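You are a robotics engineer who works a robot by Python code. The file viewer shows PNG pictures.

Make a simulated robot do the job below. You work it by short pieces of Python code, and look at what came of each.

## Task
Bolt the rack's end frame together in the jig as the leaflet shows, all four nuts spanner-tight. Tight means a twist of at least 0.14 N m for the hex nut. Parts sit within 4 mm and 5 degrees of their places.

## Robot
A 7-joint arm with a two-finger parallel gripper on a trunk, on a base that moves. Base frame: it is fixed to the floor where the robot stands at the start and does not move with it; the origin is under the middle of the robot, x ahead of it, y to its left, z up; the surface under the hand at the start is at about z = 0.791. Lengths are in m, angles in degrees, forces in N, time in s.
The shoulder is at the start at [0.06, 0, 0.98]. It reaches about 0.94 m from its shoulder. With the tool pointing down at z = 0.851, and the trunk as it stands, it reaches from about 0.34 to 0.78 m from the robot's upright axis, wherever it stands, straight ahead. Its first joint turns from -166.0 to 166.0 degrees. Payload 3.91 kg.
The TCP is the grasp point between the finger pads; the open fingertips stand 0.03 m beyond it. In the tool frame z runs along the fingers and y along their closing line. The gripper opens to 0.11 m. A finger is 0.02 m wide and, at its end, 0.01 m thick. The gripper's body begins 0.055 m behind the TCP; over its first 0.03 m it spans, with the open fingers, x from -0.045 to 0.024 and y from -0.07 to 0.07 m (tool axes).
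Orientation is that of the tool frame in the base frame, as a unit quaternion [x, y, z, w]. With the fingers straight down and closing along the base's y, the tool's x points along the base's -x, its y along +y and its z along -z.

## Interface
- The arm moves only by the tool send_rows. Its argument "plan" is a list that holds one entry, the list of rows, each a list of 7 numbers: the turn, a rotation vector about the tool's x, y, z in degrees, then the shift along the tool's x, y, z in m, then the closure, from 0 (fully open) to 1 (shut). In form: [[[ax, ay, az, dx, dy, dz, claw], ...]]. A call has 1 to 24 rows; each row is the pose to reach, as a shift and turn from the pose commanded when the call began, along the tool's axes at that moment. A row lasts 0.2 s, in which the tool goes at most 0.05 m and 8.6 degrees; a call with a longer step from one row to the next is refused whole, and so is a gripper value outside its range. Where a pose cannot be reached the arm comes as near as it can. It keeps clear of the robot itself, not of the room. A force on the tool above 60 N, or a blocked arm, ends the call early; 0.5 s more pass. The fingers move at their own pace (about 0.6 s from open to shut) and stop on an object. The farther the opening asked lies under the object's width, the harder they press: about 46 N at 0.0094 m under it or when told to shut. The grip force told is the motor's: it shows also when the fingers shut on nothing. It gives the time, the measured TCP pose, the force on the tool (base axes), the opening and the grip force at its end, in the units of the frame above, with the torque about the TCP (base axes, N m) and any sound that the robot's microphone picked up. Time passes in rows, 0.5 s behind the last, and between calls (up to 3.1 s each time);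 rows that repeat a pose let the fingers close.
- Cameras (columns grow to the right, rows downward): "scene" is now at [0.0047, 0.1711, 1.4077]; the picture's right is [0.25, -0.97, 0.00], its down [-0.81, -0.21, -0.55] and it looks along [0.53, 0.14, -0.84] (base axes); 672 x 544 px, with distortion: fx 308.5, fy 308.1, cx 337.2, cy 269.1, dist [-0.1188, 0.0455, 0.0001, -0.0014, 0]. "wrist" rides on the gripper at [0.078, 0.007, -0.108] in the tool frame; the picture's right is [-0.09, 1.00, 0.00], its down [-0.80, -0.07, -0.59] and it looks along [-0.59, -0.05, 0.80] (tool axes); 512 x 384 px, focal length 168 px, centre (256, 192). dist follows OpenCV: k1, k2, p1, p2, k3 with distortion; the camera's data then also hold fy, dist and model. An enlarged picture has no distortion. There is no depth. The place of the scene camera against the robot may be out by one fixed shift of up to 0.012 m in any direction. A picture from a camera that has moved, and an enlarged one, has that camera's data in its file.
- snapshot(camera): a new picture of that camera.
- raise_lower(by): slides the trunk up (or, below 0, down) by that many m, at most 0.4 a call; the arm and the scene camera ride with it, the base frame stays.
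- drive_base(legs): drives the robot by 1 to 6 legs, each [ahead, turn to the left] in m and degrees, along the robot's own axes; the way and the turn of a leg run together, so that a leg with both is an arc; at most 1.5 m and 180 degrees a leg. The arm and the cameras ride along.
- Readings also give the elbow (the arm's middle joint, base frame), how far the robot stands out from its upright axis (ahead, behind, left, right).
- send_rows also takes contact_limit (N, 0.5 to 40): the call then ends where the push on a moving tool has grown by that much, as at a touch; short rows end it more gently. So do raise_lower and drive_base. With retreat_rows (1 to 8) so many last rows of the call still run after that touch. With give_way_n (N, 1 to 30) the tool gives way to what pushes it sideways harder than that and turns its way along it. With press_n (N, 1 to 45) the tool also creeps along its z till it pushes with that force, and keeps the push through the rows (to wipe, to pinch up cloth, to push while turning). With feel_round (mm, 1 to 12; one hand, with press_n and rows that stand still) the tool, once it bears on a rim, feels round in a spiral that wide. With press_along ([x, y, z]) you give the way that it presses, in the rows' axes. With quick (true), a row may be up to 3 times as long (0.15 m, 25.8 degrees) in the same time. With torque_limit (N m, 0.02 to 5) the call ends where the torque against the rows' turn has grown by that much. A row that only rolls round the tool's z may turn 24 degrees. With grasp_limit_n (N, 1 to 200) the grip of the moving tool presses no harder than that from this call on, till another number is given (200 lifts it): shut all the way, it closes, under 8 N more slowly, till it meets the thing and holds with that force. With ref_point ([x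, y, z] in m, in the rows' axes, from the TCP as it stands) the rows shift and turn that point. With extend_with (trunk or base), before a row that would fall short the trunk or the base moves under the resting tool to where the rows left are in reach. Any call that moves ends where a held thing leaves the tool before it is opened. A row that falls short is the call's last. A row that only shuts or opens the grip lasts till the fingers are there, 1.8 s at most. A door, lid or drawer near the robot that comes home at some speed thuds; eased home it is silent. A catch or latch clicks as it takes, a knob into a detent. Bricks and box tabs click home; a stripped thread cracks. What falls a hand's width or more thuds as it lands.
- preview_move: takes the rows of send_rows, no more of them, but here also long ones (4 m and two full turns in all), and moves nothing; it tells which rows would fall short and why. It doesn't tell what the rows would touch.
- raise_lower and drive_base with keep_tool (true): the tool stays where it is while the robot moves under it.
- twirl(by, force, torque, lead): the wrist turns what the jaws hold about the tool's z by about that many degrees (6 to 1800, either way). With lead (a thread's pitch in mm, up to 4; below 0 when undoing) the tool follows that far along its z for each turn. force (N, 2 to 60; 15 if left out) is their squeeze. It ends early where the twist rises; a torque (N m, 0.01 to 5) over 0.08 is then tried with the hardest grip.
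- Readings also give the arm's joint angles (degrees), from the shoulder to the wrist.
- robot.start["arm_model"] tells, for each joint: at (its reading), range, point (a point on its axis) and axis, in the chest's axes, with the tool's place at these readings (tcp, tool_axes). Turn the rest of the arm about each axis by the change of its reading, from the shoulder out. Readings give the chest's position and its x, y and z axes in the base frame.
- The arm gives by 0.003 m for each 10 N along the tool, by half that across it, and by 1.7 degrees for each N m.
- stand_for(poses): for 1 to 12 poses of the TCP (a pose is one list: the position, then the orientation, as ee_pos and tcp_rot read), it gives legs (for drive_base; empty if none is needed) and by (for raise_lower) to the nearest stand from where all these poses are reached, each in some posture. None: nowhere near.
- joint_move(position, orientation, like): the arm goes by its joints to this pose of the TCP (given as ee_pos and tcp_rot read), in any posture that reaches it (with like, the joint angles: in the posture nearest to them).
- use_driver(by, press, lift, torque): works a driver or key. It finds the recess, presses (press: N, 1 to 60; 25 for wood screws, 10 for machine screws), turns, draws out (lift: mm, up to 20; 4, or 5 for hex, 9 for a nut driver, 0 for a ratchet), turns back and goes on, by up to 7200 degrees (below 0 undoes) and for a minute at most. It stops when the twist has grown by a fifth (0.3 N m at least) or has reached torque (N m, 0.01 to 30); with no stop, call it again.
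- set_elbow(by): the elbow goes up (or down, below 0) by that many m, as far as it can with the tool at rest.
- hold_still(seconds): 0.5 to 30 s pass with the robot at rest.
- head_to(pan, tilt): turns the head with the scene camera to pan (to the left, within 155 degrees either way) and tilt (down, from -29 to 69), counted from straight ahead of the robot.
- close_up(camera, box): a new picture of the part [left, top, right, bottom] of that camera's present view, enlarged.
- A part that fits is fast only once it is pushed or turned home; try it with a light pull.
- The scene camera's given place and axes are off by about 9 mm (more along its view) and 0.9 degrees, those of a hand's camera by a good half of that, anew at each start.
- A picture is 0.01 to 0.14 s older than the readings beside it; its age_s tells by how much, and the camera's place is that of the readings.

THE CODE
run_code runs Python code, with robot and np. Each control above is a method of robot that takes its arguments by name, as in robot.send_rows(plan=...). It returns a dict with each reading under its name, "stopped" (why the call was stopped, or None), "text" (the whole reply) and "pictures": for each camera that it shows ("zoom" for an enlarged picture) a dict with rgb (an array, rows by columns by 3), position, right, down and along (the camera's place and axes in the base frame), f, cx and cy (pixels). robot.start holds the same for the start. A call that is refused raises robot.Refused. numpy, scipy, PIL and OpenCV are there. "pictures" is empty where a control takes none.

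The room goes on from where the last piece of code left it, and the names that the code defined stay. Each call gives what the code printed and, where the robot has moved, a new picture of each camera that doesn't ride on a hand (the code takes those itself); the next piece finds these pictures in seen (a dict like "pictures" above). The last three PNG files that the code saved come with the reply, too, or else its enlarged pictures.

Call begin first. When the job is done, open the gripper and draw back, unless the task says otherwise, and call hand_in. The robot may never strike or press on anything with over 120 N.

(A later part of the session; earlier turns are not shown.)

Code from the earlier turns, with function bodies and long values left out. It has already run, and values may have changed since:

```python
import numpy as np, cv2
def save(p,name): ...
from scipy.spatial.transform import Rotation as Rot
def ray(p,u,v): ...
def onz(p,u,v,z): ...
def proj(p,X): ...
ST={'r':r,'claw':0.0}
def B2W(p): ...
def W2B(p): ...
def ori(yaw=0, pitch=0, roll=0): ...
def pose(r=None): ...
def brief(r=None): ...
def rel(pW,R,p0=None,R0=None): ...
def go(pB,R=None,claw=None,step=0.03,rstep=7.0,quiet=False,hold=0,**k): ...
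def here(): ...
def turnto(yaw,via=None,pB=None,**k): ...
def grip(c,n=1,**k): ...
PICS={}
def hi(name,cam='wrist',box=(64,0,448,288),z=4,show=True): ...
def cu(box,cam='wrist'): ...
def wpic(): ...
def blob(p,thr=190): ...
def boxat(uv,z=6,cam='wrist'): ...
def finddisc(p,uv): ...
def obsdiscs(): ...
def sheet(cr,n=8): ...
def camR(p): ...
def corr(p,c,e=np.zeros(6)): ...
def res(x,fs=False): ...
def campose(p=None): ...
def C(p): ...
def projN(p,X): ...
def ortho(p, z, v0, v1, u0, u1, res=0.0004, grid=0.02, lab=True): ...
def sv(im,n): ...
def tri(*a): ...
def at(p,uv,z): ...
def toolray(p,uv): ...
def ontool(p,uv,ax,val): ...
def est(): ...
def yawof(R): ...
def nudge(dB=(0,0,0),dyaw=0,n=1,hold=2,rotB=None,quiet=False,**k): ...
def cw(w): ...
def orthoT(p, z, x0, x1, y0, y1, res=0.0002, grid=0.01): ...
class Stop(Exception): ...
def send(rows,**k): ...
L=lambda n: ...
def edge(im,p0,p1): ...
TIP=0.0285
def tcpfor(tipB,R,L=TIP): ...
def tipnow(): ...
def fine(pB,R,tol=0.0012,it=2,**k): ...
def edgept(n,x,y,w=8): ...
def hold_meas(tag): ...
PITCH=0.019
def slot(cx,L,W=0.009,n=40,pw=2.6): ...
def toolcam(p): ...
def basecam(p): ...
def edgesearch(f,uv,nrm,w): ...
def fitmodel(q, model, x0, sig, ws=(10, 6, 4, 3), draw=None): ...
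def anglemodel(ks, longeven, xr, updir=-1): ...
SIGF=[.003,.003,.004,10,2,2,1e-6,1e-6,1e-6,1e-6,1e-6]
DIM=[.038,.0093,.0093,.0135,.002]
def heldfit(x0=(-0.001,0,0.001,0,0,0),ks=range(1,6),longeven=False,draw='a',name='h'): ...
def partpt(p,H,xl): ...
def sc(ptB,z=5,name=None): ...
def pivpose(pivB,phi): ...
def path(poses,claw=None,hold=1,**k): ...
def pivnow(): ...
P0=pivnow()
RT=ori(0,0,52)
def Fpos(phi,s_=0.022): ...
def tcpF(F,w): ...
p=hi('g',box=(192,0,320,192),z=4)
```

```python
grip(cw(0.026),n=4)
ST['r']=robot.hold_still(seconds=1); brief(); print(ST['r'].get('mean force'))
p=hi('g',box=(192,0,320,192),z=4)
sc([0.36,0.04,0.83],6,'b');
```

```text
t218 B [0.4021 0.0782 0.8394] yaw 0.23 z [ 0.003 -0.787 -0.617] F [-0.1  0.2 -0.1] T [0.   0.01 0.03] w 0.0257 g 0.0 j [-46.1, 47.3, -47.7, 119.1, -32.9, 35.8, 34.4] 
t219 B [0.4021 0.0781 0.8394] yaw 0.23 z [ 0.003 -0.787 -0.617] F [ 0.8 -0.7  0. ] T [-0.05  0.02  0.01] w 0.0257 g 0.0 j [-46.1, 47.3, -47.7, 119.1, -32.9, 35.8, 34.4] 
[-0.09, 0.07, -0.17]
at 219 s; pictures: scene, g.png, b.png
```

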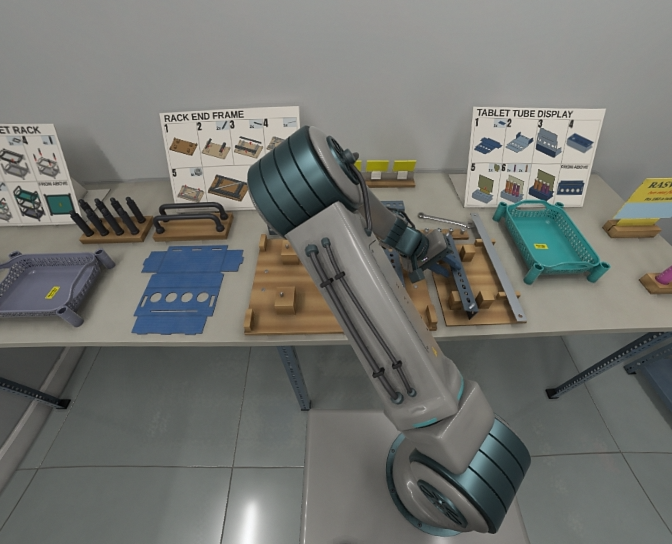

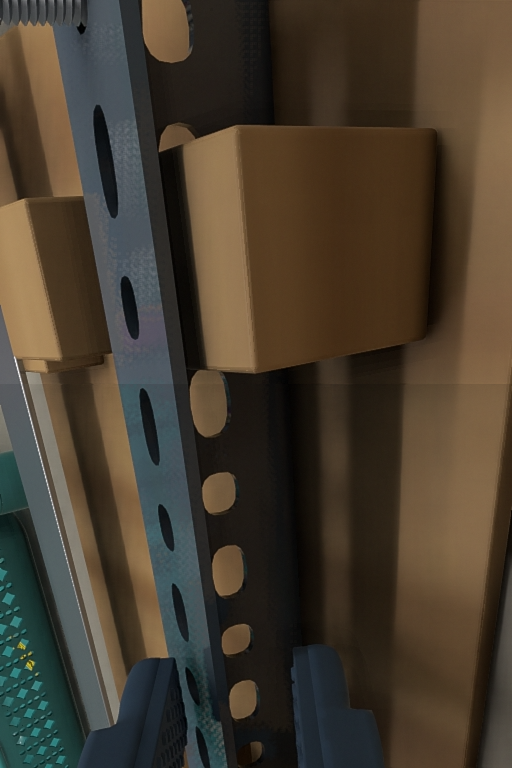

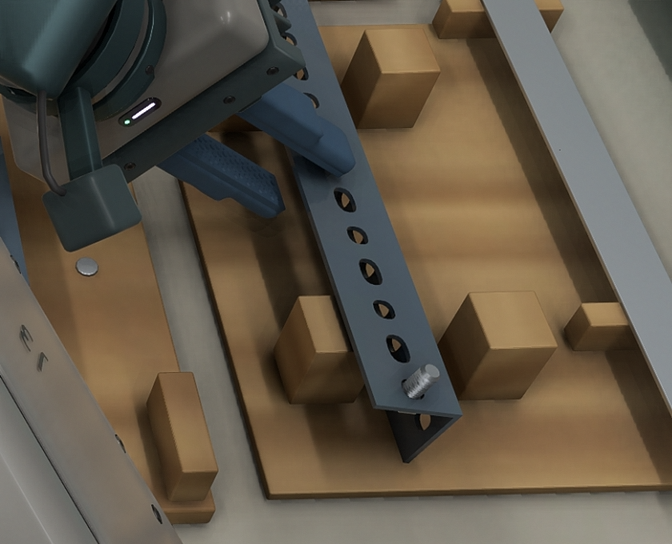

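```python
send([[0,0,0,0,0,-0.008*i,ST['claw']] for i in range(1,6)],contact_limit=4); brief()
nudge([0,0,0.05],n=3,hold=0)
go([0.42,0.043,0.93],ori(0),claw=cw(0.07),rstep=5,hold=2)
p=hi('a2',box=(128,0,384,192),z=4,show=False)
for r0 in (10,15):
    x,e,n=fitmodel(basecam(p),anglemodel(range(-5,4),False,(-0.09,0.06),1),[0.4040,0.0445,0.829,r0,0,0]+DIM,SIGF,ws=(16,8,5,3,2),draw='a')
    print(x[:3].round(4),x[3:6].round(2),e,n)
```

```text
t221 B [0.4021 0.1106 0.8651] yaw 0.23 z [ 0.003 -0.787 -0.617] F [ 0.2 -0.6  0.2] T [-0.02  0.    0.02] w 0.0257 g 0.0 j [-50.0, 43.4, -47.6, 118.3, -31.9, 42.0, 33.7] 
t222 B [0.403  0.1098 0.9155] yaw 0.23 z [ 0.003 -0.787 -0.617] F [-0.4  0.3 -0.5] T [-0.02  0.02  0.  ] w 0.0257 g 0.1 j [-52.0, 36.7, -50.2, 117.4, -33.6, 47.8, 30.1] 
t225 B [0.4199 0.0452 0.9291] yaw 0.21 z [ 0.004 -0.002 -1.   ] F [-0.4 -0.1  0.2] T [0.   0.01 0.03] w 0.0703 g 0.1 j [-3.7, 23.0, -24.5, 106.7, 11.6, 52.5, -28.0] 
[0.4029 0.0442 0.8294] [14.64  0.11  0.08] 0.24571148209295568 373
[0.4029 0.0442 0.8294] [14.63  0.11  0.08] 0.2507321926445665 373
at 225 s; pictures: scene, a.png
```

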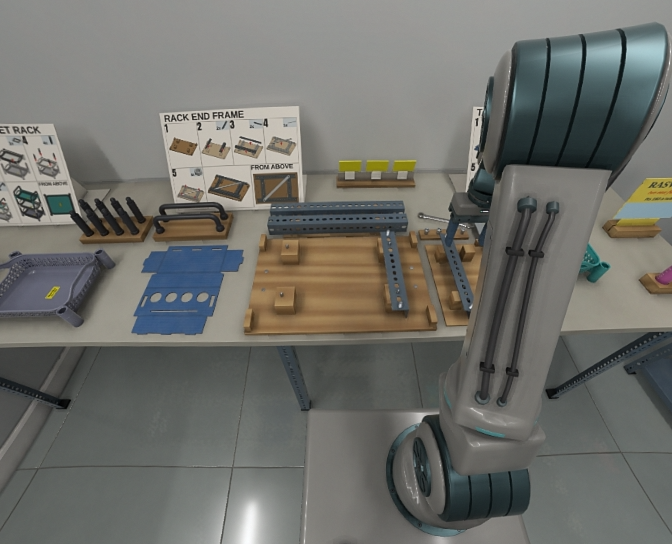

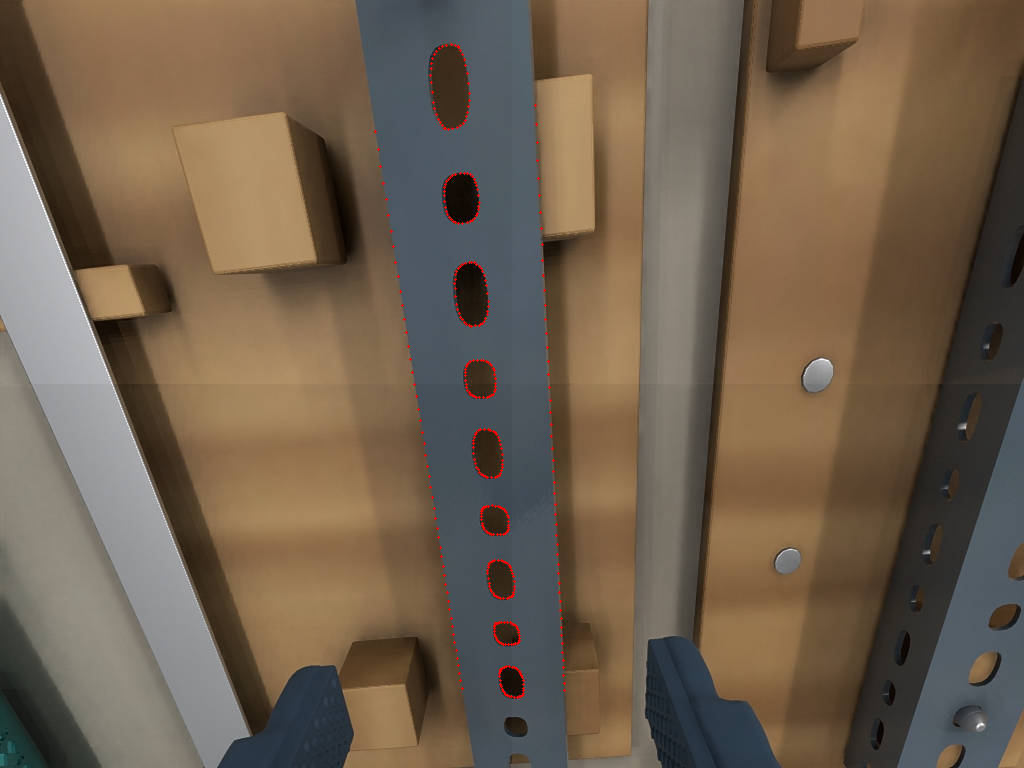

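```python
R=ori(0.1,0,-15.3)
top=np.array([0.4025,0.0450,0.8290])
go(tcpfor(top,R,TIP+0.015),R,claw=cw(0.048),step=0.015,hold=2)
fine(tcpfor(top,R,TIP+0.010),R,tol=0.001,it=2)
r=nudge(tcpfor(top,R,TIP-0.0265)-est()[0],n=12,contact_limit=4)
print(tipnow())
if not r['stopped']:
    grip(cw(0.042),n=2); grip(1.0,n=4)
    nudge([0,-0.001,0.005],n=3,hold=3); print(ST['r'].get('mean force'))
    H=heldfit()
```

```text
t226 B [0.401  0.033  0.8706] yaw -0.16 z [ 0.     0.268 -0.963] F [ 0.9 -0.5  0.4] T [ 0.02 -0.   -0.01] w 0.0484 g 0.1 j [10.9, 29.2, -17.2, 108.5, 27.4, 54.3, -46.2] 
fine err mm [-0.   0.1  0.5] deg [ 0.11  0.01 -0.31]
t230 B [0.4034 0.0442 0.831 ] yaw -0.16 z [ 0.     0.266 -0.964] F [ 0.5  0.  -0.5] T [-0.01  0.   -0.02] w 0.0484 g 0.1 j [11.1, 32.9, -15.2, 110.1, 29.8, 49.0, -47.8] 
[0.40373731 0.05146954 0.80386558]
t231 B [0.4037 0.0442 0.8309] yaw -0.10 z [-0.008  0.265 -0.964] F [-0.7  0.3  1.3] T [ 0.01  0.05 -0.03] w 0.0423 g 0.1 j [10.9, 33.1, -15.4, 109.7, 29.4, 49.6, -47.3] 
t232 B [0.404  0.0422 0.8325] yaw -0.24 z [-0.004  0.265 -0.964] F [-0.6  0.1  2.1] T [-0.   -0.01  0.01] w 0.0378 g 45.7 j [11.0, 33.0, -15.3, 109.8, 29.5, 49.5, -47.4] 
t233 B [0.4046 0.043  0.8359] yaw -0.23 z [-0.006  0.265 -0.964] F [-0.6  0.4 -3.2] T [ 0.04 -0.02 -0.01] w 0.0378 g 46.6 j [11.0, 32.6, -15.4, 109.8, 29.3, 49.8, -47.3] 
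[-0.1, -0.08, -3.36]
held [0.0008 0.0001 0.0043] [-0.66  0.35 -0.11] 0.28 279
held [0.0008 0.0001 0.0044] [-0.64  0.4  -0.1 ] 0.28 281
at 233 s; pictures: scene, a.png
```

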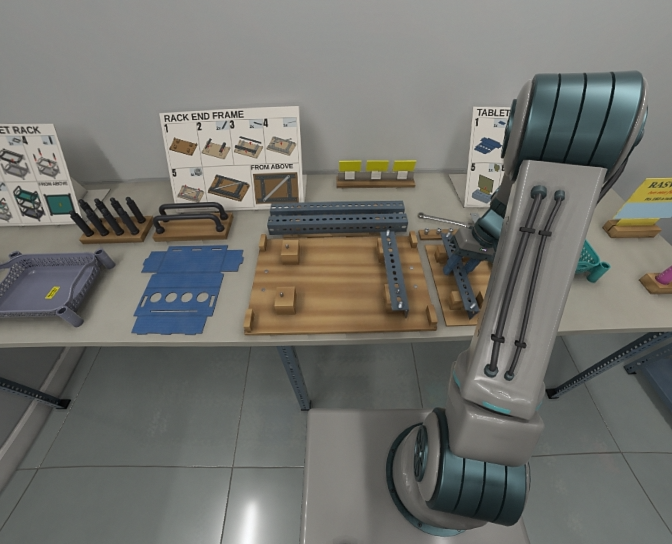

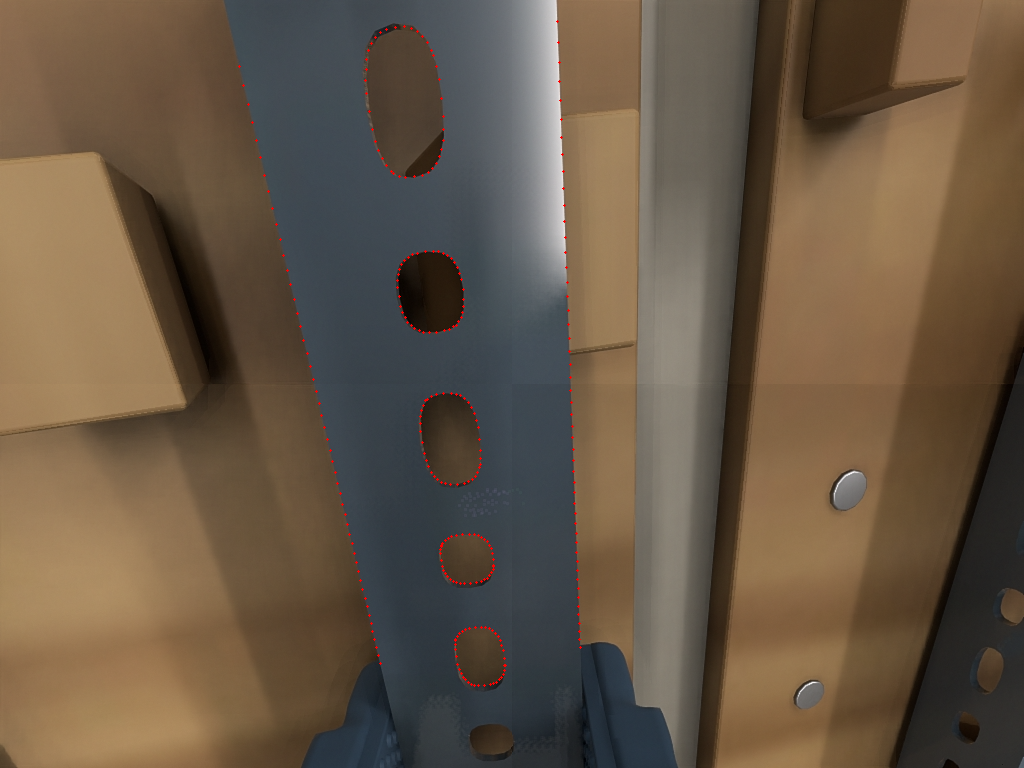

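```python
go([0.404,0.046,0.852],ori(0,0,-8),step=0.003,rstep=1.5)
go([0.404,0.046,0.902],ori(0,0,0),step=0.005,rstep=1.5)
go([0.4067,0.37,0.902],ori(0),step=0.015)
go([0.4067,0.37,0.902],ori(90),rstep=5)
go([0.4067,0.37,0.902],ori(180),rstep=5)
go([0.4067,0.4742,0.895],ori(180),step=0.012)
go([0.4067-0.0008,0.4742,0.870],ori(180),step=0.006,hold=2,contact_limit=4)
H=heldfit(x0=H[:6]); p=PICS['h']; sv(p['rgb'],'b')
print('hole',partpt(p,H,0.076).round(4),'far hole',partpt(p,H,-0.076).round(4))
```

```text
t235 B [0.4039 0.0466 0.8518] yaw 0.12 z [-0.001  0.138 -0.99 ] F [ 0.3 -0.5 -3. ] T [-0.    0.04 -0.01] w 0.0378 g 46.2 j [4.6, 29.2, -19.0, 111.7, 23.1, 45.9, -40.4] 
t238 B [0.4041 0.0453 0.9039] yaw -0.02 z [ 0.004  0.002 -1.   ] F [ 0.5  0.6 -2.9] T [ 0.01 -0.01 -0.01] w 0.0378 g 46.4 j [-4.4, 23.5, -26.0, 111.5, 13.8, 47.8, -30.7] 
t243 B [0.4057 0.3685 0.8985] yaw -0.02 z [ 0.004  0.002 -1.   ] F [-0.3  1.  -3.4] T [ 0.05 -0.03  0.03] w 0.0378 g 45.6 j [-39.8, 24.9, -19.6, 108.8, 11.0, 47.9, 12.8] 
t247 B [0.4084 0.3707 0.9029] yaw 90.18 z [-0.002 -0.001 -1.   ] F [ 0.4  0.1 -2.8] T [0.05 0.05 0.01] w 0.0378 g 45.5 j [-22.8, 23.7, 1.6, 108.2, -0.9, 48.2, -66.8] 
t251 B [0.4045 0.3708 0.9022] yaw 179.87 z [-0.002  0.002 -1.   ] F [-0.9  0.1 -3.2] T [-0.05  0.02 -0.01] w 0.0378 g 46.5 j [-7.6, 24.7, 20.6, 108.5, -11.1, 48.8, -147.6] 
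t254 B [0.4068 0.4746 0.8961] yaw 179.75 z [-0.004  0.002 -1.   ] F [ 0.4  0.3 -3.9] T [-0.05 -0.02  0.  ] w 0.0378 g 46.0 j [-20.1, 31.6, 19.6, 98.3, -12.6, 52.4, -136.6] 
t255 B [0.4069 0.4731 0.8689] yaw -179.79 z [-0.003 -0.008 -1.   ] F [ 0.2  0.2 -3.4] T [ 0.    0.   -0.04] w 0.0378 g 45.9 j [-20.7, 33.9, 19.0, 99.3, -14.1, 49.5, -135.8] 
held [0.0009 0.0001 0.0044] [-0.79  0.47 -0.07] 0.28 274
held [0.0009 0.0001 0.0044] [-0.79  0.47 -0.07] 0.29 273
hole [0.4834 0.4735 0.8654] far hole [0.3314 0.4729 0.8648]
at 255 s; pictures: scene, a.png, b.png
```

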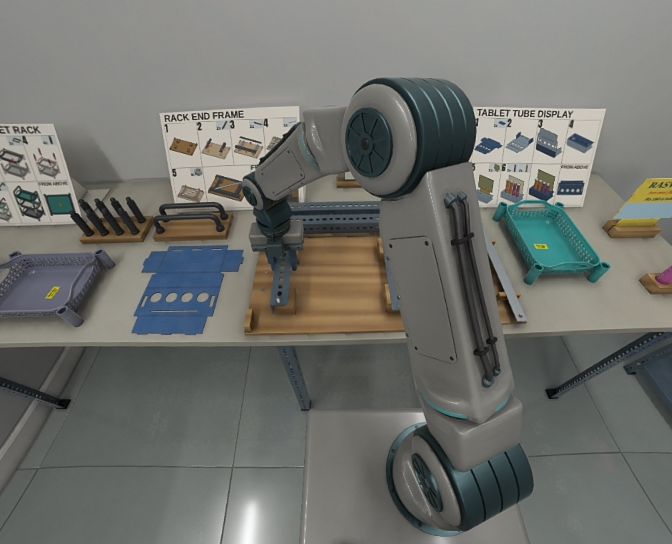

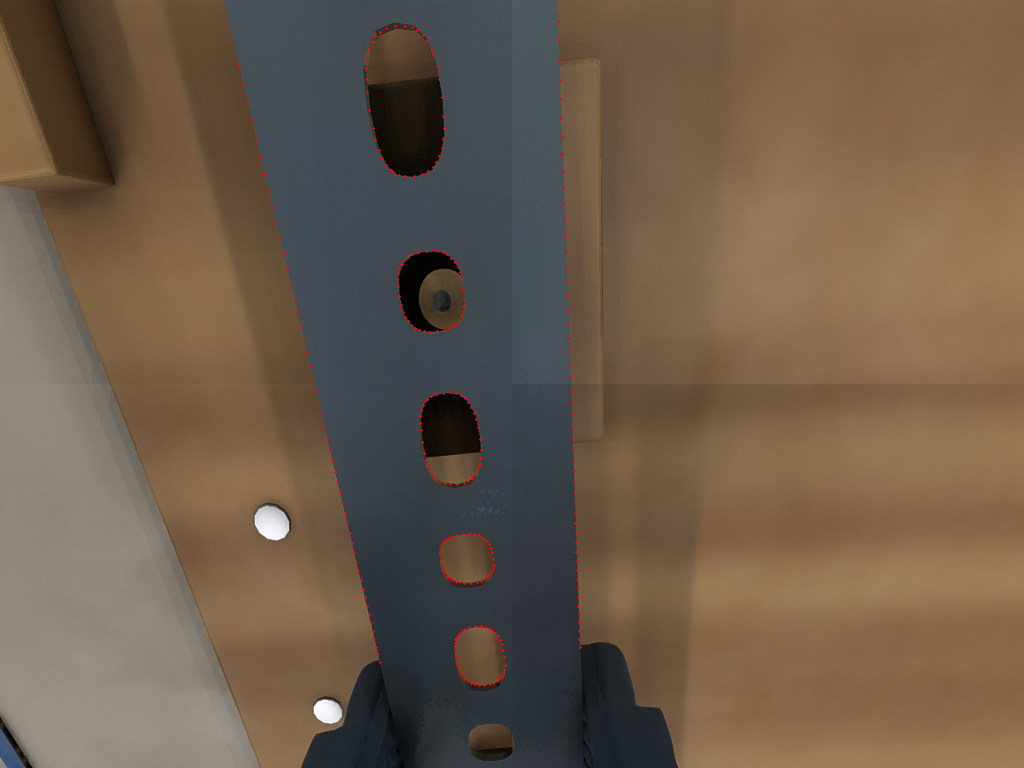

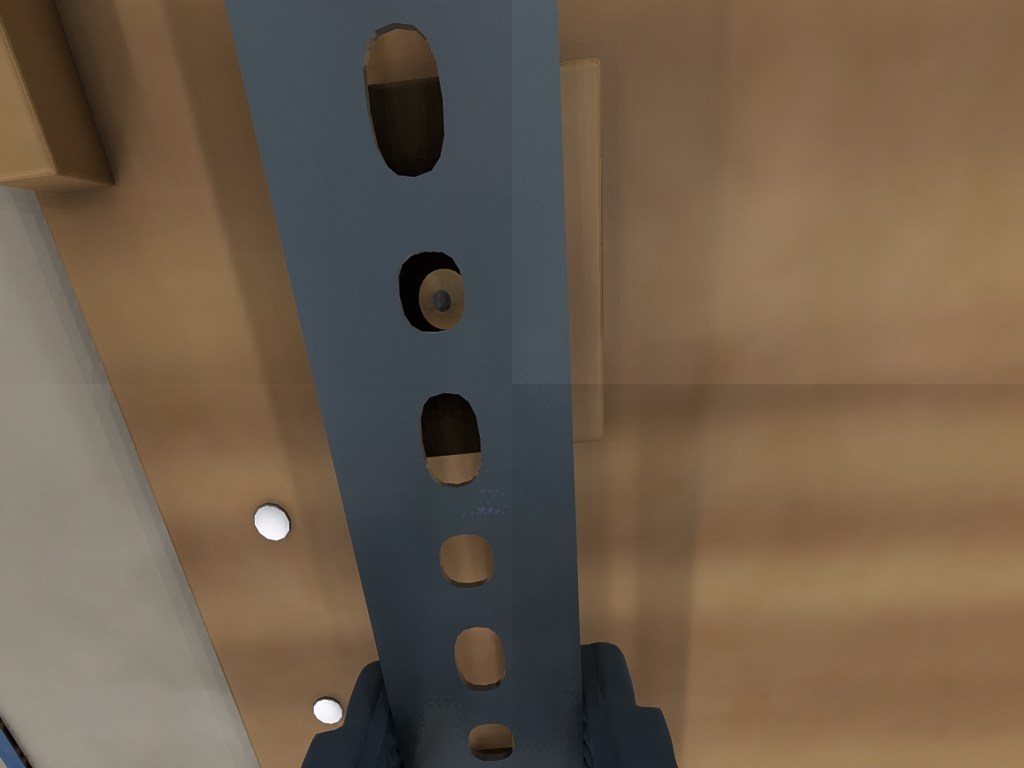

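```python
pin=at(p,(442,300),0.8425); print(pin,'discs',at(p,(272,522),0.7948),at(p,(328,711),0.7948))
d=pin-partpt(p,H,0.076)
nudge([d[0],d[1],-0.018],dyaw=-0.15,n=8,hold=2,contact_limit=4)
p=hi('h0',box=(192,0,320,96),z=4)
r=nudge([0,0,-0.015],n=12,hold=2,contact_limit=8)
p=hi('h',box=(128,0,384,192),z=4)
print(partpt(p,H,0.076).round(4),'far hole',partpt(p,H,-0.076).round(4))
sc([0.38,0.4742,0.836],6,'b');
```

```text
[0.4819 0.4737 0.8425] discs [0.4361 0.5304 0.7948] [0.3762 0.5304 0.7948]
t258 B [0.4056 0.4733 0.8512] yaw 179.98 z [ 0.005 -0.01  -1.   ] F [-0.8 -0.2 -2.9] T [-0.01 -0.01  0.01] w 0.0378 g 46.4 j [-21.2, 35.3, 18.4, 100.4, -15.2, 46.7, -134.7] 
t261 B [0.4052 0.4739 0.8397] yaw -179.91 z [ 0.004 -0.006 -1.   ] F [-0.5 -1.3 -2.5] T [-0.03 -0.15 -0.01] w 0.0378 g 46.1 j [-21.3, 36.3, 18.3, 100.8, -15.6, 45.3, -134.4] STOP: stopped in row 13: the force on the tool changed by as much as was asked; the commanded pose now lies on the row's line, as far along as the tool got
[0.4819 0.4741 0.8354] far hole [0.3299 0.4735 0.8336]
at 261 s; pictures: scene, h0.png, h.png, b.png
```

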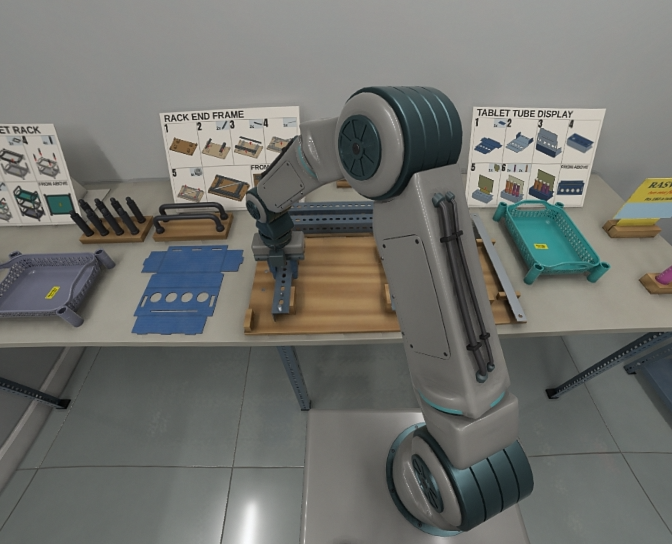

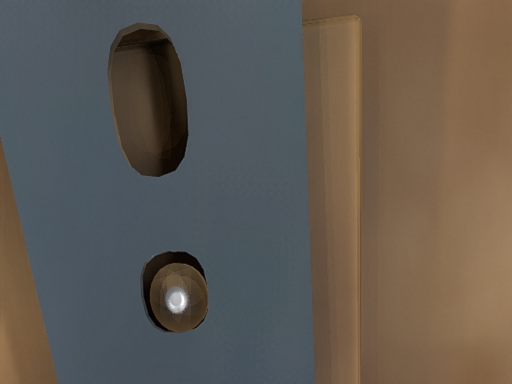

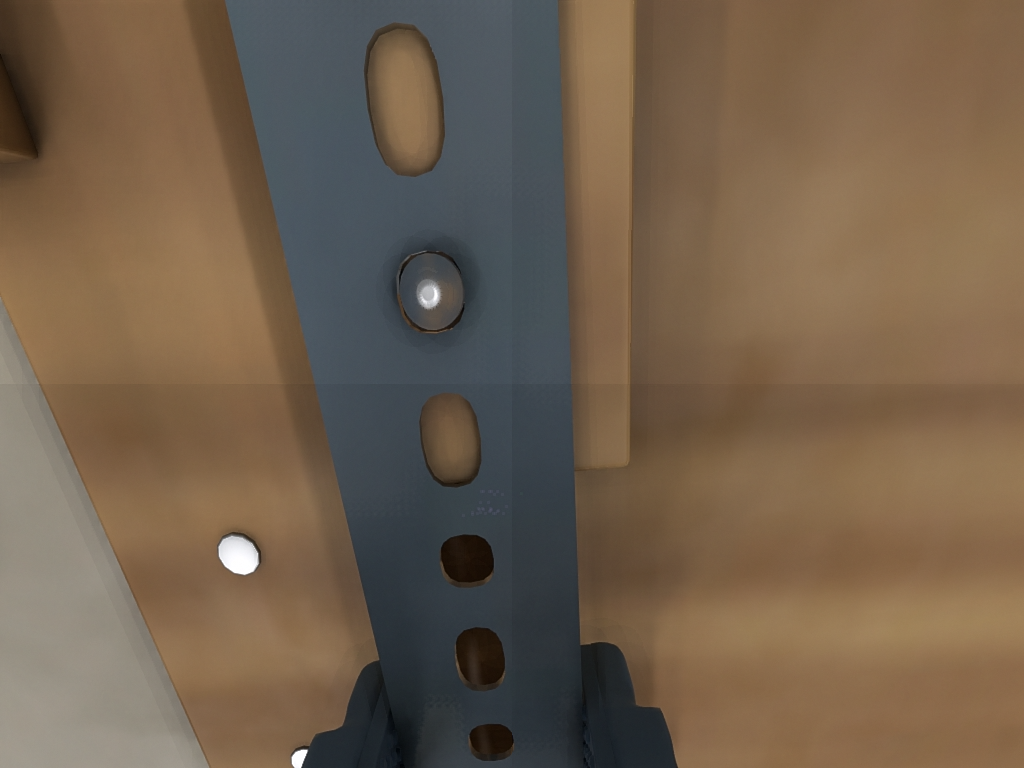

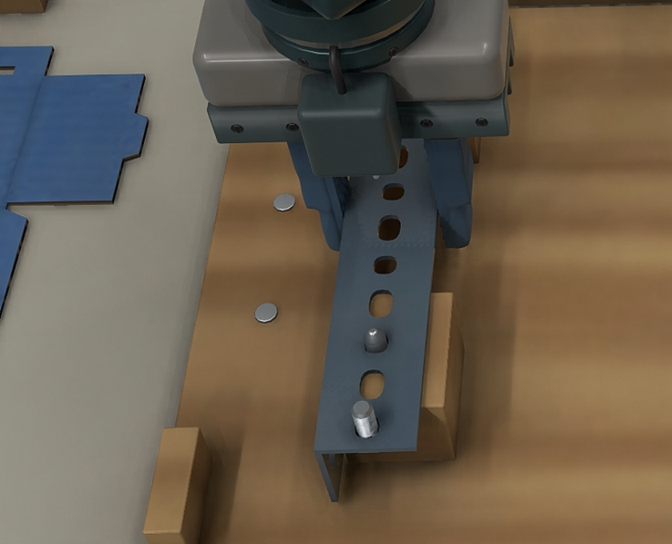

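```python
grip(cw(0.052),n=3)
nudge([0,0,0.07],n=6,hold=0)
FITS={'L':[],'R':[]}
def fitcross(side,name,draw=None):
    p=hi(name,box=(128,0,384,192),z=4,show=False)
    x,e,n=fitmodel(basecam(p),anglemodel([-5,-3,-2,-1,0,1,2,3,5],False,(-0.1,0.1),1),[0.4067,0.2076 if side=='R' else 0.4738,0.836,0,0,0]+DIM,[.003,.003,.002,.2,.2,1]+[1e-6]*5,ws=(10,5,3,2),draw=draw)
    print(side,x[:3].round(4),x[3:6].round(2),round(e,2),n); FITS[side].append(x[:6])
go([0.395,0.4742,0.97],ori(180),claw=cw(0.09),hold=1); fitcross('L','c1','a')
go([0.395,0.22,0.97],ori(180),hold=1); fitcross('R','c2')
go([0.41,0.22,0.97],ori(90),quiet=True)
go([0.42,0.2076,0.97],ori(0),hold=1); fitcross('R','c3')
go([0.42,0.4742,0.97],ori(0),hold=1); fitcross('L','c4','b')
for k in FITS: print(k,np.mean(FITS[k],0).round(4))
```

```text
t262 B [0.4053 0.4741 0.8395] yaw -179.91 z [ 0.004 -0.006 -1.   ] F [ 0.4  0.2 -0.7] T [-0.01  0.   -0.03] w 0.0526 g 0.1 j [-21.3, 36.4, 18.3, 100.8, -15.7, 45.3, -134.3] 
t263 B [0.4039 0.4735 0.9087] yaw -179.91 z [ 0.004 -0.006 -1.   ] F [-0.2  1.1 -0.1] T [-0.02  0.01  0.01] w 0.0526 g 0.1 j [-19.4, 30.4, 20.9, 98.2, -13.3, 53.8, -136.1] 
t264 B [0.3941 0.4743 0.9708] yaw 179.98 z [-0.004  0.004 -1.   ] F [0.  0.1 0.3] T [-0.03  0.01  0.  ] w 0.0896 g 0.0 j [-17.9, 25.2, 23.1, 95.5, -10.5, 61.5, -137.7] 
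L [0.4058 0.4735 0.8363] [-0.   -0.39  0.19] 0.21 433
t266 B [0.396  0.2179 0.9694] yaw -179.79 z [ 0.004 -0.    -1.   ] F [-0.4 -0.8  0. ] T [-0.02  0.   -0.01] w 0.0896 g 0.0 j [10.1, 12.6, 17.8, 112.6, -4.7, 55.2, -171.8] 
R [0.4069 0.2077 0.8369] [ 0.1   0.03 -0.18] 0.18 443
t273 B [0.4205 0.2078 0.9688] yaw 0.21 z [ 0.  0. -1.] F [-0.6  0.1  0.9] T [-0.01  0.03 -0.01] w 0.0896 g 0.2 j [-13.0, 15.7, -10.8, 108.2, 3.5, 56.4, -1.1] 
R [0.4079 0.2078 0.8358] [ 0.13  0.49 -0.21] 0.19 447
t275 B [0.419  0.4747 0.9692] yaw 0.33 z [-0.    -0.002 -1.   ] F [ 0.4  0.1 -0.6] T [ 0.02  0.02 -0.04] w 0.0896 g 0.1 j [-35.6, 26.8, -2.2, 90.8, 1.0, 62.5, 31.3] 
L [0.4062 0.4741 0.836 ] [-0.07  0.54  0.23] 0.19 441
L [ 0.406   0.4738  0.8361 -0.0394  0.0723  0.2083]
R [ 0.4074  0.2078  0.8363  0.1149  0.2636 -0.1945]
at 275 s; pictures: scene, a.png, b.png
```

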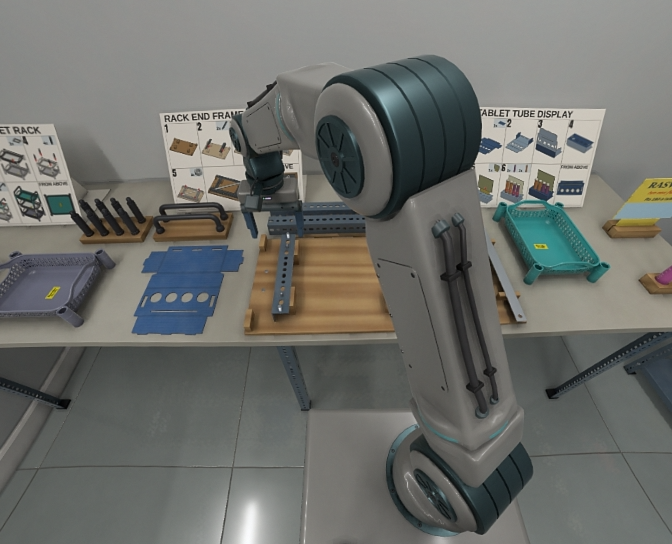

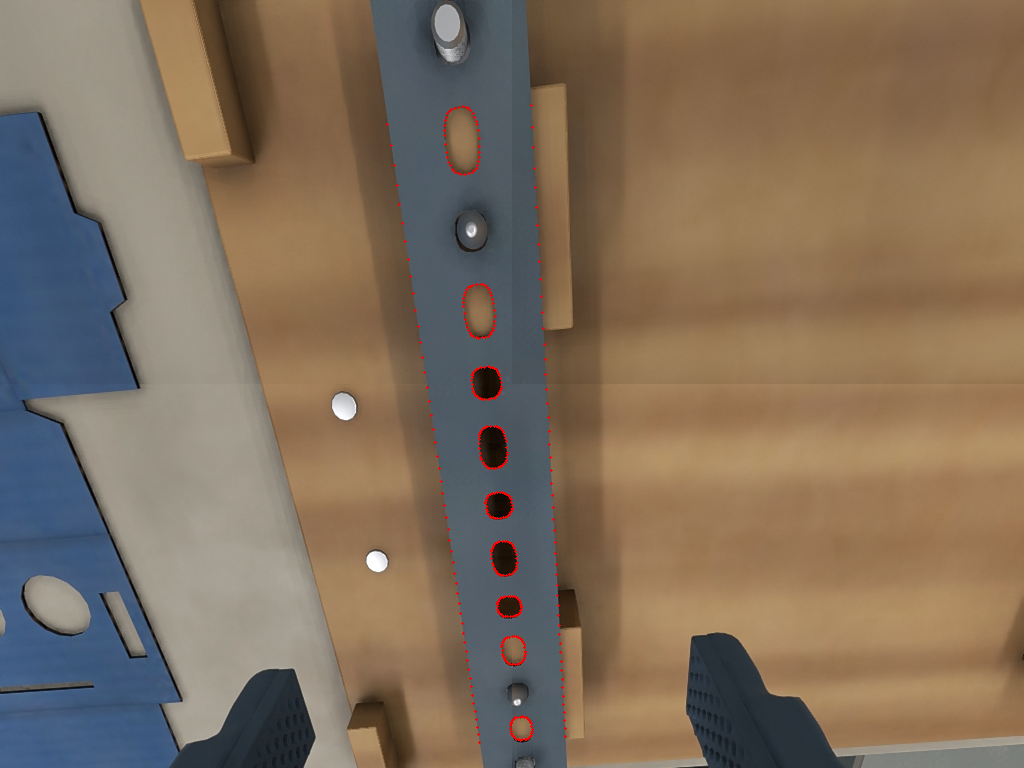

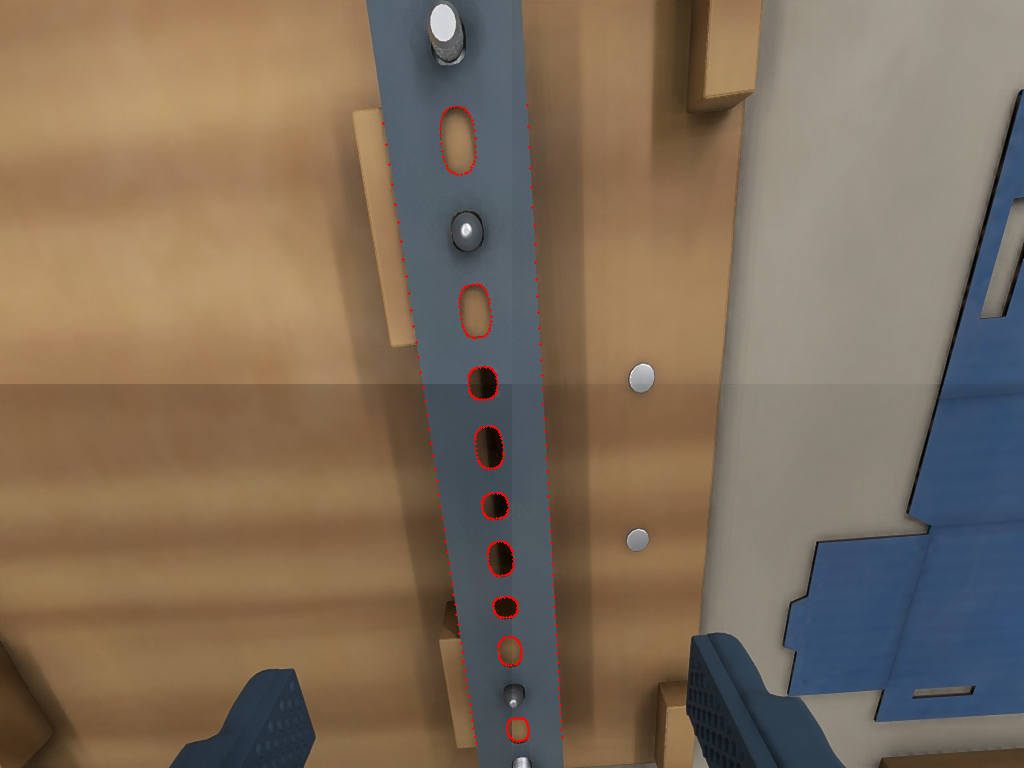

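```python
STUD={'NR':np.array([0.2934,0.2082]),'FR':np.array([0.5214,0.2074]),'NL':np.array([0.2920,0.4734]),'FL':np.array([0.5200,0.4742])}
go([0.50,0.36,0.95],ori(45),quiet=True)
go([0.5935,0.3405,0.93],ori(90),claw=cw(0.07),hold=1)
def fitlong(name,c0,ks,yaw0=90,draw='a',xr=None):
    p=hi(name,box=(128,0,384,192),z=4,show=False)
    x,e,n=fitmodel(basecam(p),anglemodel(ks,True,xr or (min(ks)*PITCH,max(ks)*PITCH),1),[*c0,0,0,yaw0]+DIM,[.003,.003,.002,1,1,1]+[1e-6]*5,ws=(12,6,3,2),draw=draw)
    print(x[:3].round(4),x[3:6].round(2),round(e,2),n); return x
X=fitlong('n1',[0.5935,0.3405,0.8283],range(-5,4))
pB=np.array([0.653,0.3405,0.83]); a,d=rel(B2W(pB),ori(-90))
print(robot.preview_move(plan=[[[0,0,90,0,0,0,0],[0,0,179,*map(float,d),0]]])['text'])
```

```text
t279 B [0.591  0.3382 0.9312] yaw 90.02 z [-0.004  0.007 -1.   ] F [-0.3 -0.1 -1.2] T [-0.01  0.    0.02] w 0.0697 g 0.0 j [-8.2, 46.0, 12.9, 64.4, -9.4, 70.7, -71.3] 
[0.5945 0.3416 0.8307] [ 1.    0.43 90.02] 0.21 449
every row is in reach
at 279 s; pictures: scene, a.png
```

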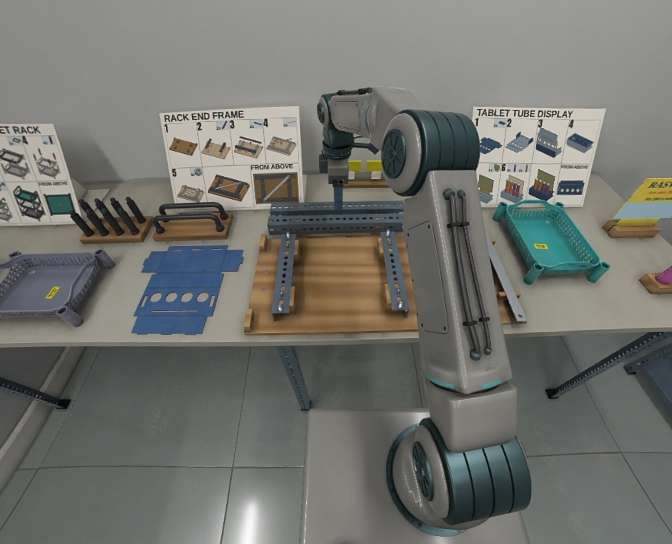

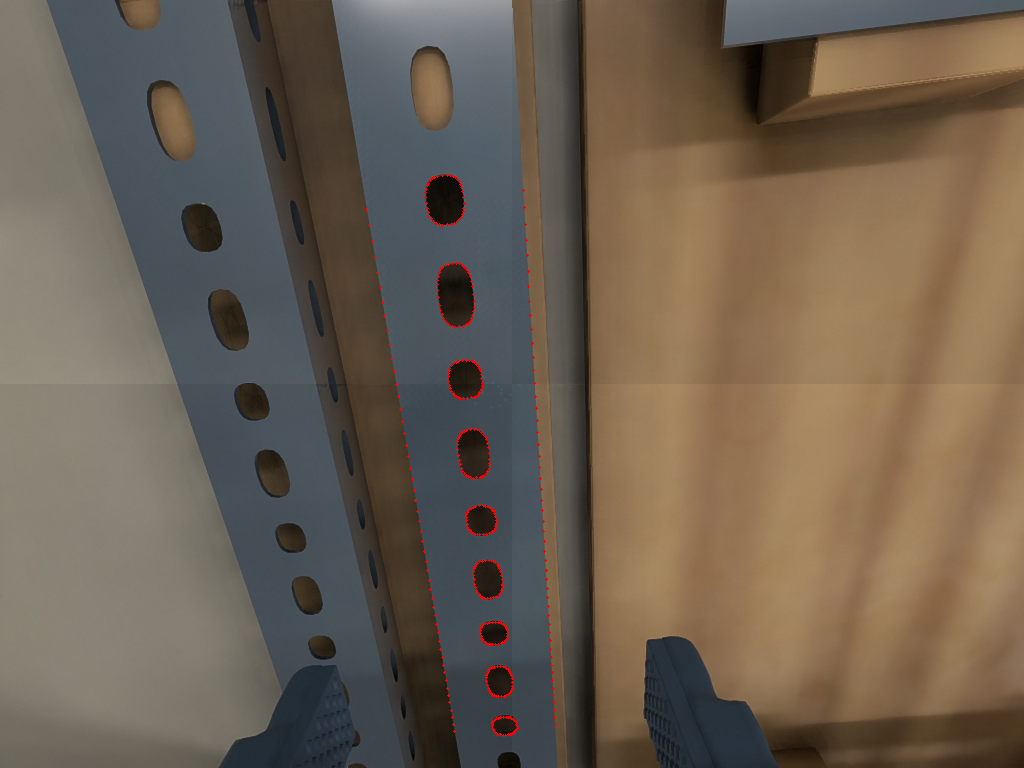

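```python
R=ori(90)
go([0.594,0.341,0.872],R,claw=cw(0.045),step=0.015,hold=2)
fine([0.594,0.341,0.865],R,tol=0.001,it=2)
p=hi('g',box=(192,96,320,192),z=4)
r=nudge(np.array([0.594,0.341,0.832])-est()[0],n=12,contact_limit=4)
print(tipnow())
if not r['stopped']:
    grip(1.0,n=4)
    nudge([0,0,0.006],n=3,hold=3); print(ST['r'].get('mean force'))
    H=heldfit(x0=(0,0,0.003,0,0,0),longeven=True)
```

```text
t280 B [0.5934 0.3398 0.8722] yaw 89.86 z [ 0.006 -0.    -1.   ] F [ 0.4 -1.   0.7] T [-0.    0.04  0.  ] w 0.0448 g 0.1 j [-8.7, 49.5, 12.2, 67.8, -10.4, 63.6, -70.0] 
fine err mm [ 1.2 -0.8  0.1] deg [-0.05 -0.21 -0.2 ]
t284 B [0.5935 0.3424 0.8328] yaw 89.86 z [ 0.006 -0.    -1.   ] F [-0.3 -1.2  0.3] T [ 0.01 -0.01  0.03] w 0.0448 g 0.1 j [-8.9, 52.5, 11.9, 69.2, -11.0, 59.2, -69.6] 
[0.59382369 0.34241552 0.80384497]
t286 B [0.5935 0.3424 0.8328] yaw 89.77 z [ 0.003 -0.    -1.   ] F [-0.4  0.1  1. ] T [-0.    0.04  0.04] w 0.0375 g 46.2 j [-8.8, 52.5, 11.9, 69.1, -11.0, 59.3, -69.7] 
t287 B [0.5947 0.3415 0.8354] yaw 89.77 z [ 0.003 -0.    -1.   ] F [-0.3 -0.4 -4.5] T [-0.   -0.08  0.02] w 0.0375 g 46.3 j [-8.9, 52.2, 11.9, 69.0, -11.0, 59.7, -69.6] 
[-0.06, -0.27, -4.89]
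held [0.0001 0.     0.0015] [-0.32  0.21 -0.05] 0.13 242
held [0.0001 0.     0.0015] [-0.35  0.2  -0.06] 0.13 243
at 287 s; pictures: scene, g.png, a.png
```

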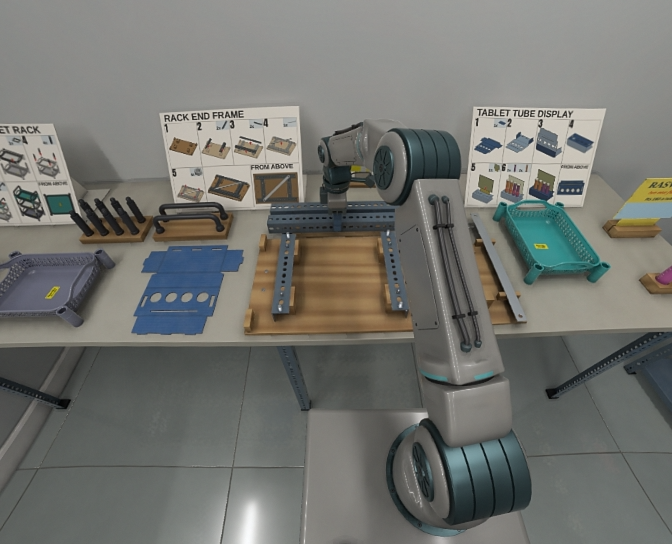

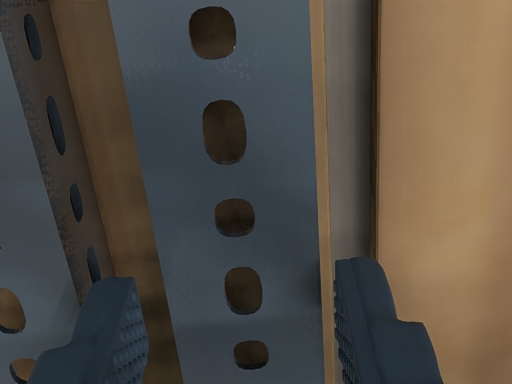

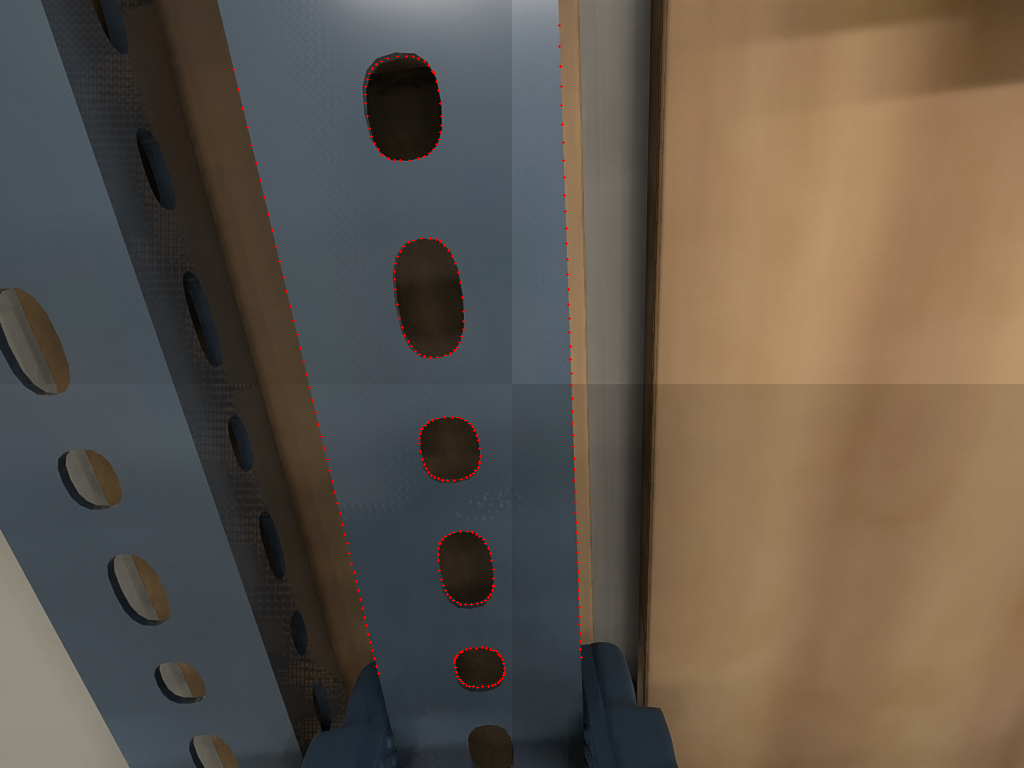

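```python
go([0.592,0.341,0.90],ori(90),step=0.005)
go([0.2927,0.3408,0.90],ori(90.3),step=0.013)
go([0.2927,0.3408,0.862],ori(90.3),step=0.005,hold=2,contact_limit=4)
H=heldfit(x0=H[:6],longeven=True,draw=None)
def ends(H,a,b):
    e,R=est(); Rp=Rot.from_rotvec(H[3:6],degrees=True); out=[]
    for xl in (0.133,-0.133):
        out.append(e+W2B(R.apply(H[:3]+Rp.apply([xl,0,0]))))
    out.sort(key=lambda x:x[1])
    print('R err',((out[0][:2]-STUD[a])*1000).round(1),'z %.4f'%out[0][2],'L err',((out[1][:2]-STUD[b])*1000).round(1),'z %.4f'%out[1][2])
    return out
def sc2(a,b,name='a',z=0.848,zoom=12):
    ims=[sc([*STUD[k],z],zoom)['rgb'] for k in (b,a)]
    sv(np.hstack([im[:,80:-80] for im in ims]),name)
ends(H,'NR','NL'); sc2('NR','NL',zoom=8)
```

```text
t290 B [0.5915 0.3419 0.9019] yaw 90.26 z [-0.003  0.    -1.   ] F [-0.2 -0.2 -3.7] T [ 0.01 -0.04 -0.01] w 0.0375 g 45.9 j [-8.5, 47.8, 12.9, 66.2, -10.3, 67.3, -70.7] 
t295 B [0.2925 0.3437 0.8981] yaw 90.18 z [-0.001 -0.008 -1.   ] F [ 0.3 -0.1 -4.6] T [ 0.   -0.06  0.03] w 0.0375 g 46.1 j [-10.6, 10.6, 18.2, 130.0, -5.7, 40.3, -59.0] 
t297 B [0.2925 0.3398 0.865 ] yaw 90.02 z [ 0.002  0.001 -1.   ] F [ 0.2  0.6 -6. ] T [-0.02 -0.05 -0.02] w 0.0375 g 46.1 j [-10.9, 14.8, 17.2, 132.0, -7.7, 34.0, -57.9] 
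held [0.     0.     0.0019] [-0.08  0.34 -0.01] 0.16 256
held [0.     0.     0.0019] [-0.07  0.37 -0.01] 0.17 260
R err [-0.4 -1.7] z 0.8636 L err [ 0.3 -0.9] z 0.8623
at 297 s; pictures: scene, a.png
```

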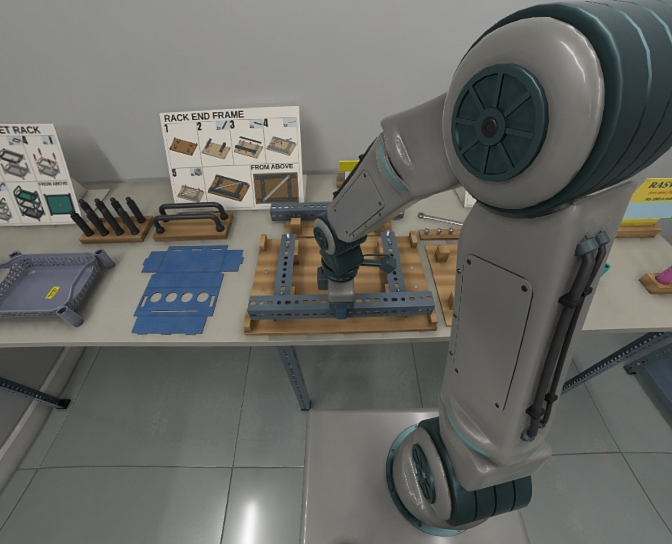

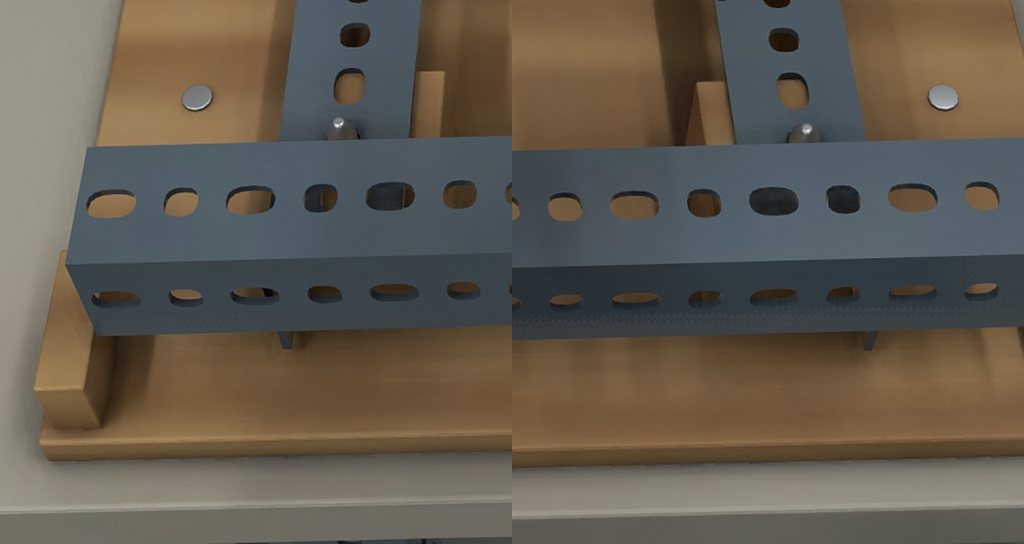

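```python
nudge([0,0.0013,-0.010],dyaw=0.15,n=8,hold=2,contact_limit=4)
ends(H,'NR','NL'); sc2('NR','NL',zoom=12)
```

```text
t299 B [0.2931 0.3389 0.8532] yaw 90.18 z [ 0.002  0.007 -1.   ] F [ 0.4  1.3 -4.8] T [ 0.   -0.04 -0.01] w 0.0375 g 45.9 j [-11.2, 16.4, 16.9, 132.6, -8.3, 31.8, -57.3] 
R err [ 0.1 -1.2] z 0.8519 L err [ 0.6 -0.4] z 0.8522
at 299 s; pictures: scene, a.png
```

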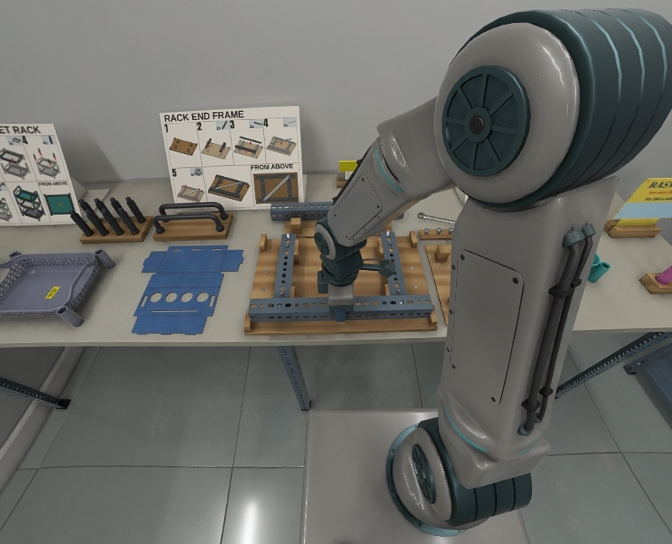

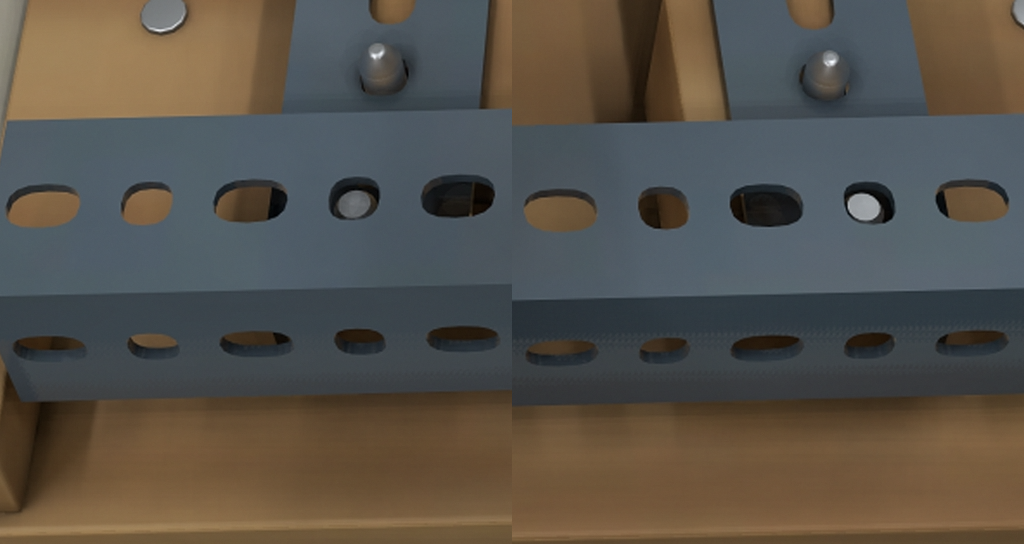

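```python
nudge([0,0.0006,-0.004],n=5,hold=1,contact_limit=8)
ends(H,'NR','NL')
r=nudge([0,0,-0.013],n=12,hold=2,contact_limit=10)
ends(H,'NR','NL'); sc2('NR','NL',zoom=12)
```

```text
t301 B [0.2938 0.3404 0.8507] yaw 90.35 z [ 0.002  0.007 -1.   ] F [ 0.4  0.2 -4.4] T [ 0.01 -0.03 -0.03] w 0.0375 g 46.3 j [-11.4, 16.9, 16.7, 132.6, -8.7, 31.2, -57.0] 
R err [ 0.8 -0.6] z 0.8482 L err [0.8 0.2] z 0.8485
t304 B [0.293  0.3406 0.8408] yaw 90.34 z [-0.003  0.003 -1.   ] F [ 0.2  0.6 -1.8] T [ 0.09 -0.01  0.01] w 0.0375 g 46.0 j [-12.1, 18.3, 16.2, 132.8, -9.7, 29.8, -56.0] STOP: stopped in row 13: the force on the tool changed by as much as was asked; the commanded pose now lies on the row's line, as far along as the tool got
R err [ 0.3 -0.7] z 0.8383 L err [0.2 0.1] z 0.8376
at 304 s; pictures: scene, a.png
```

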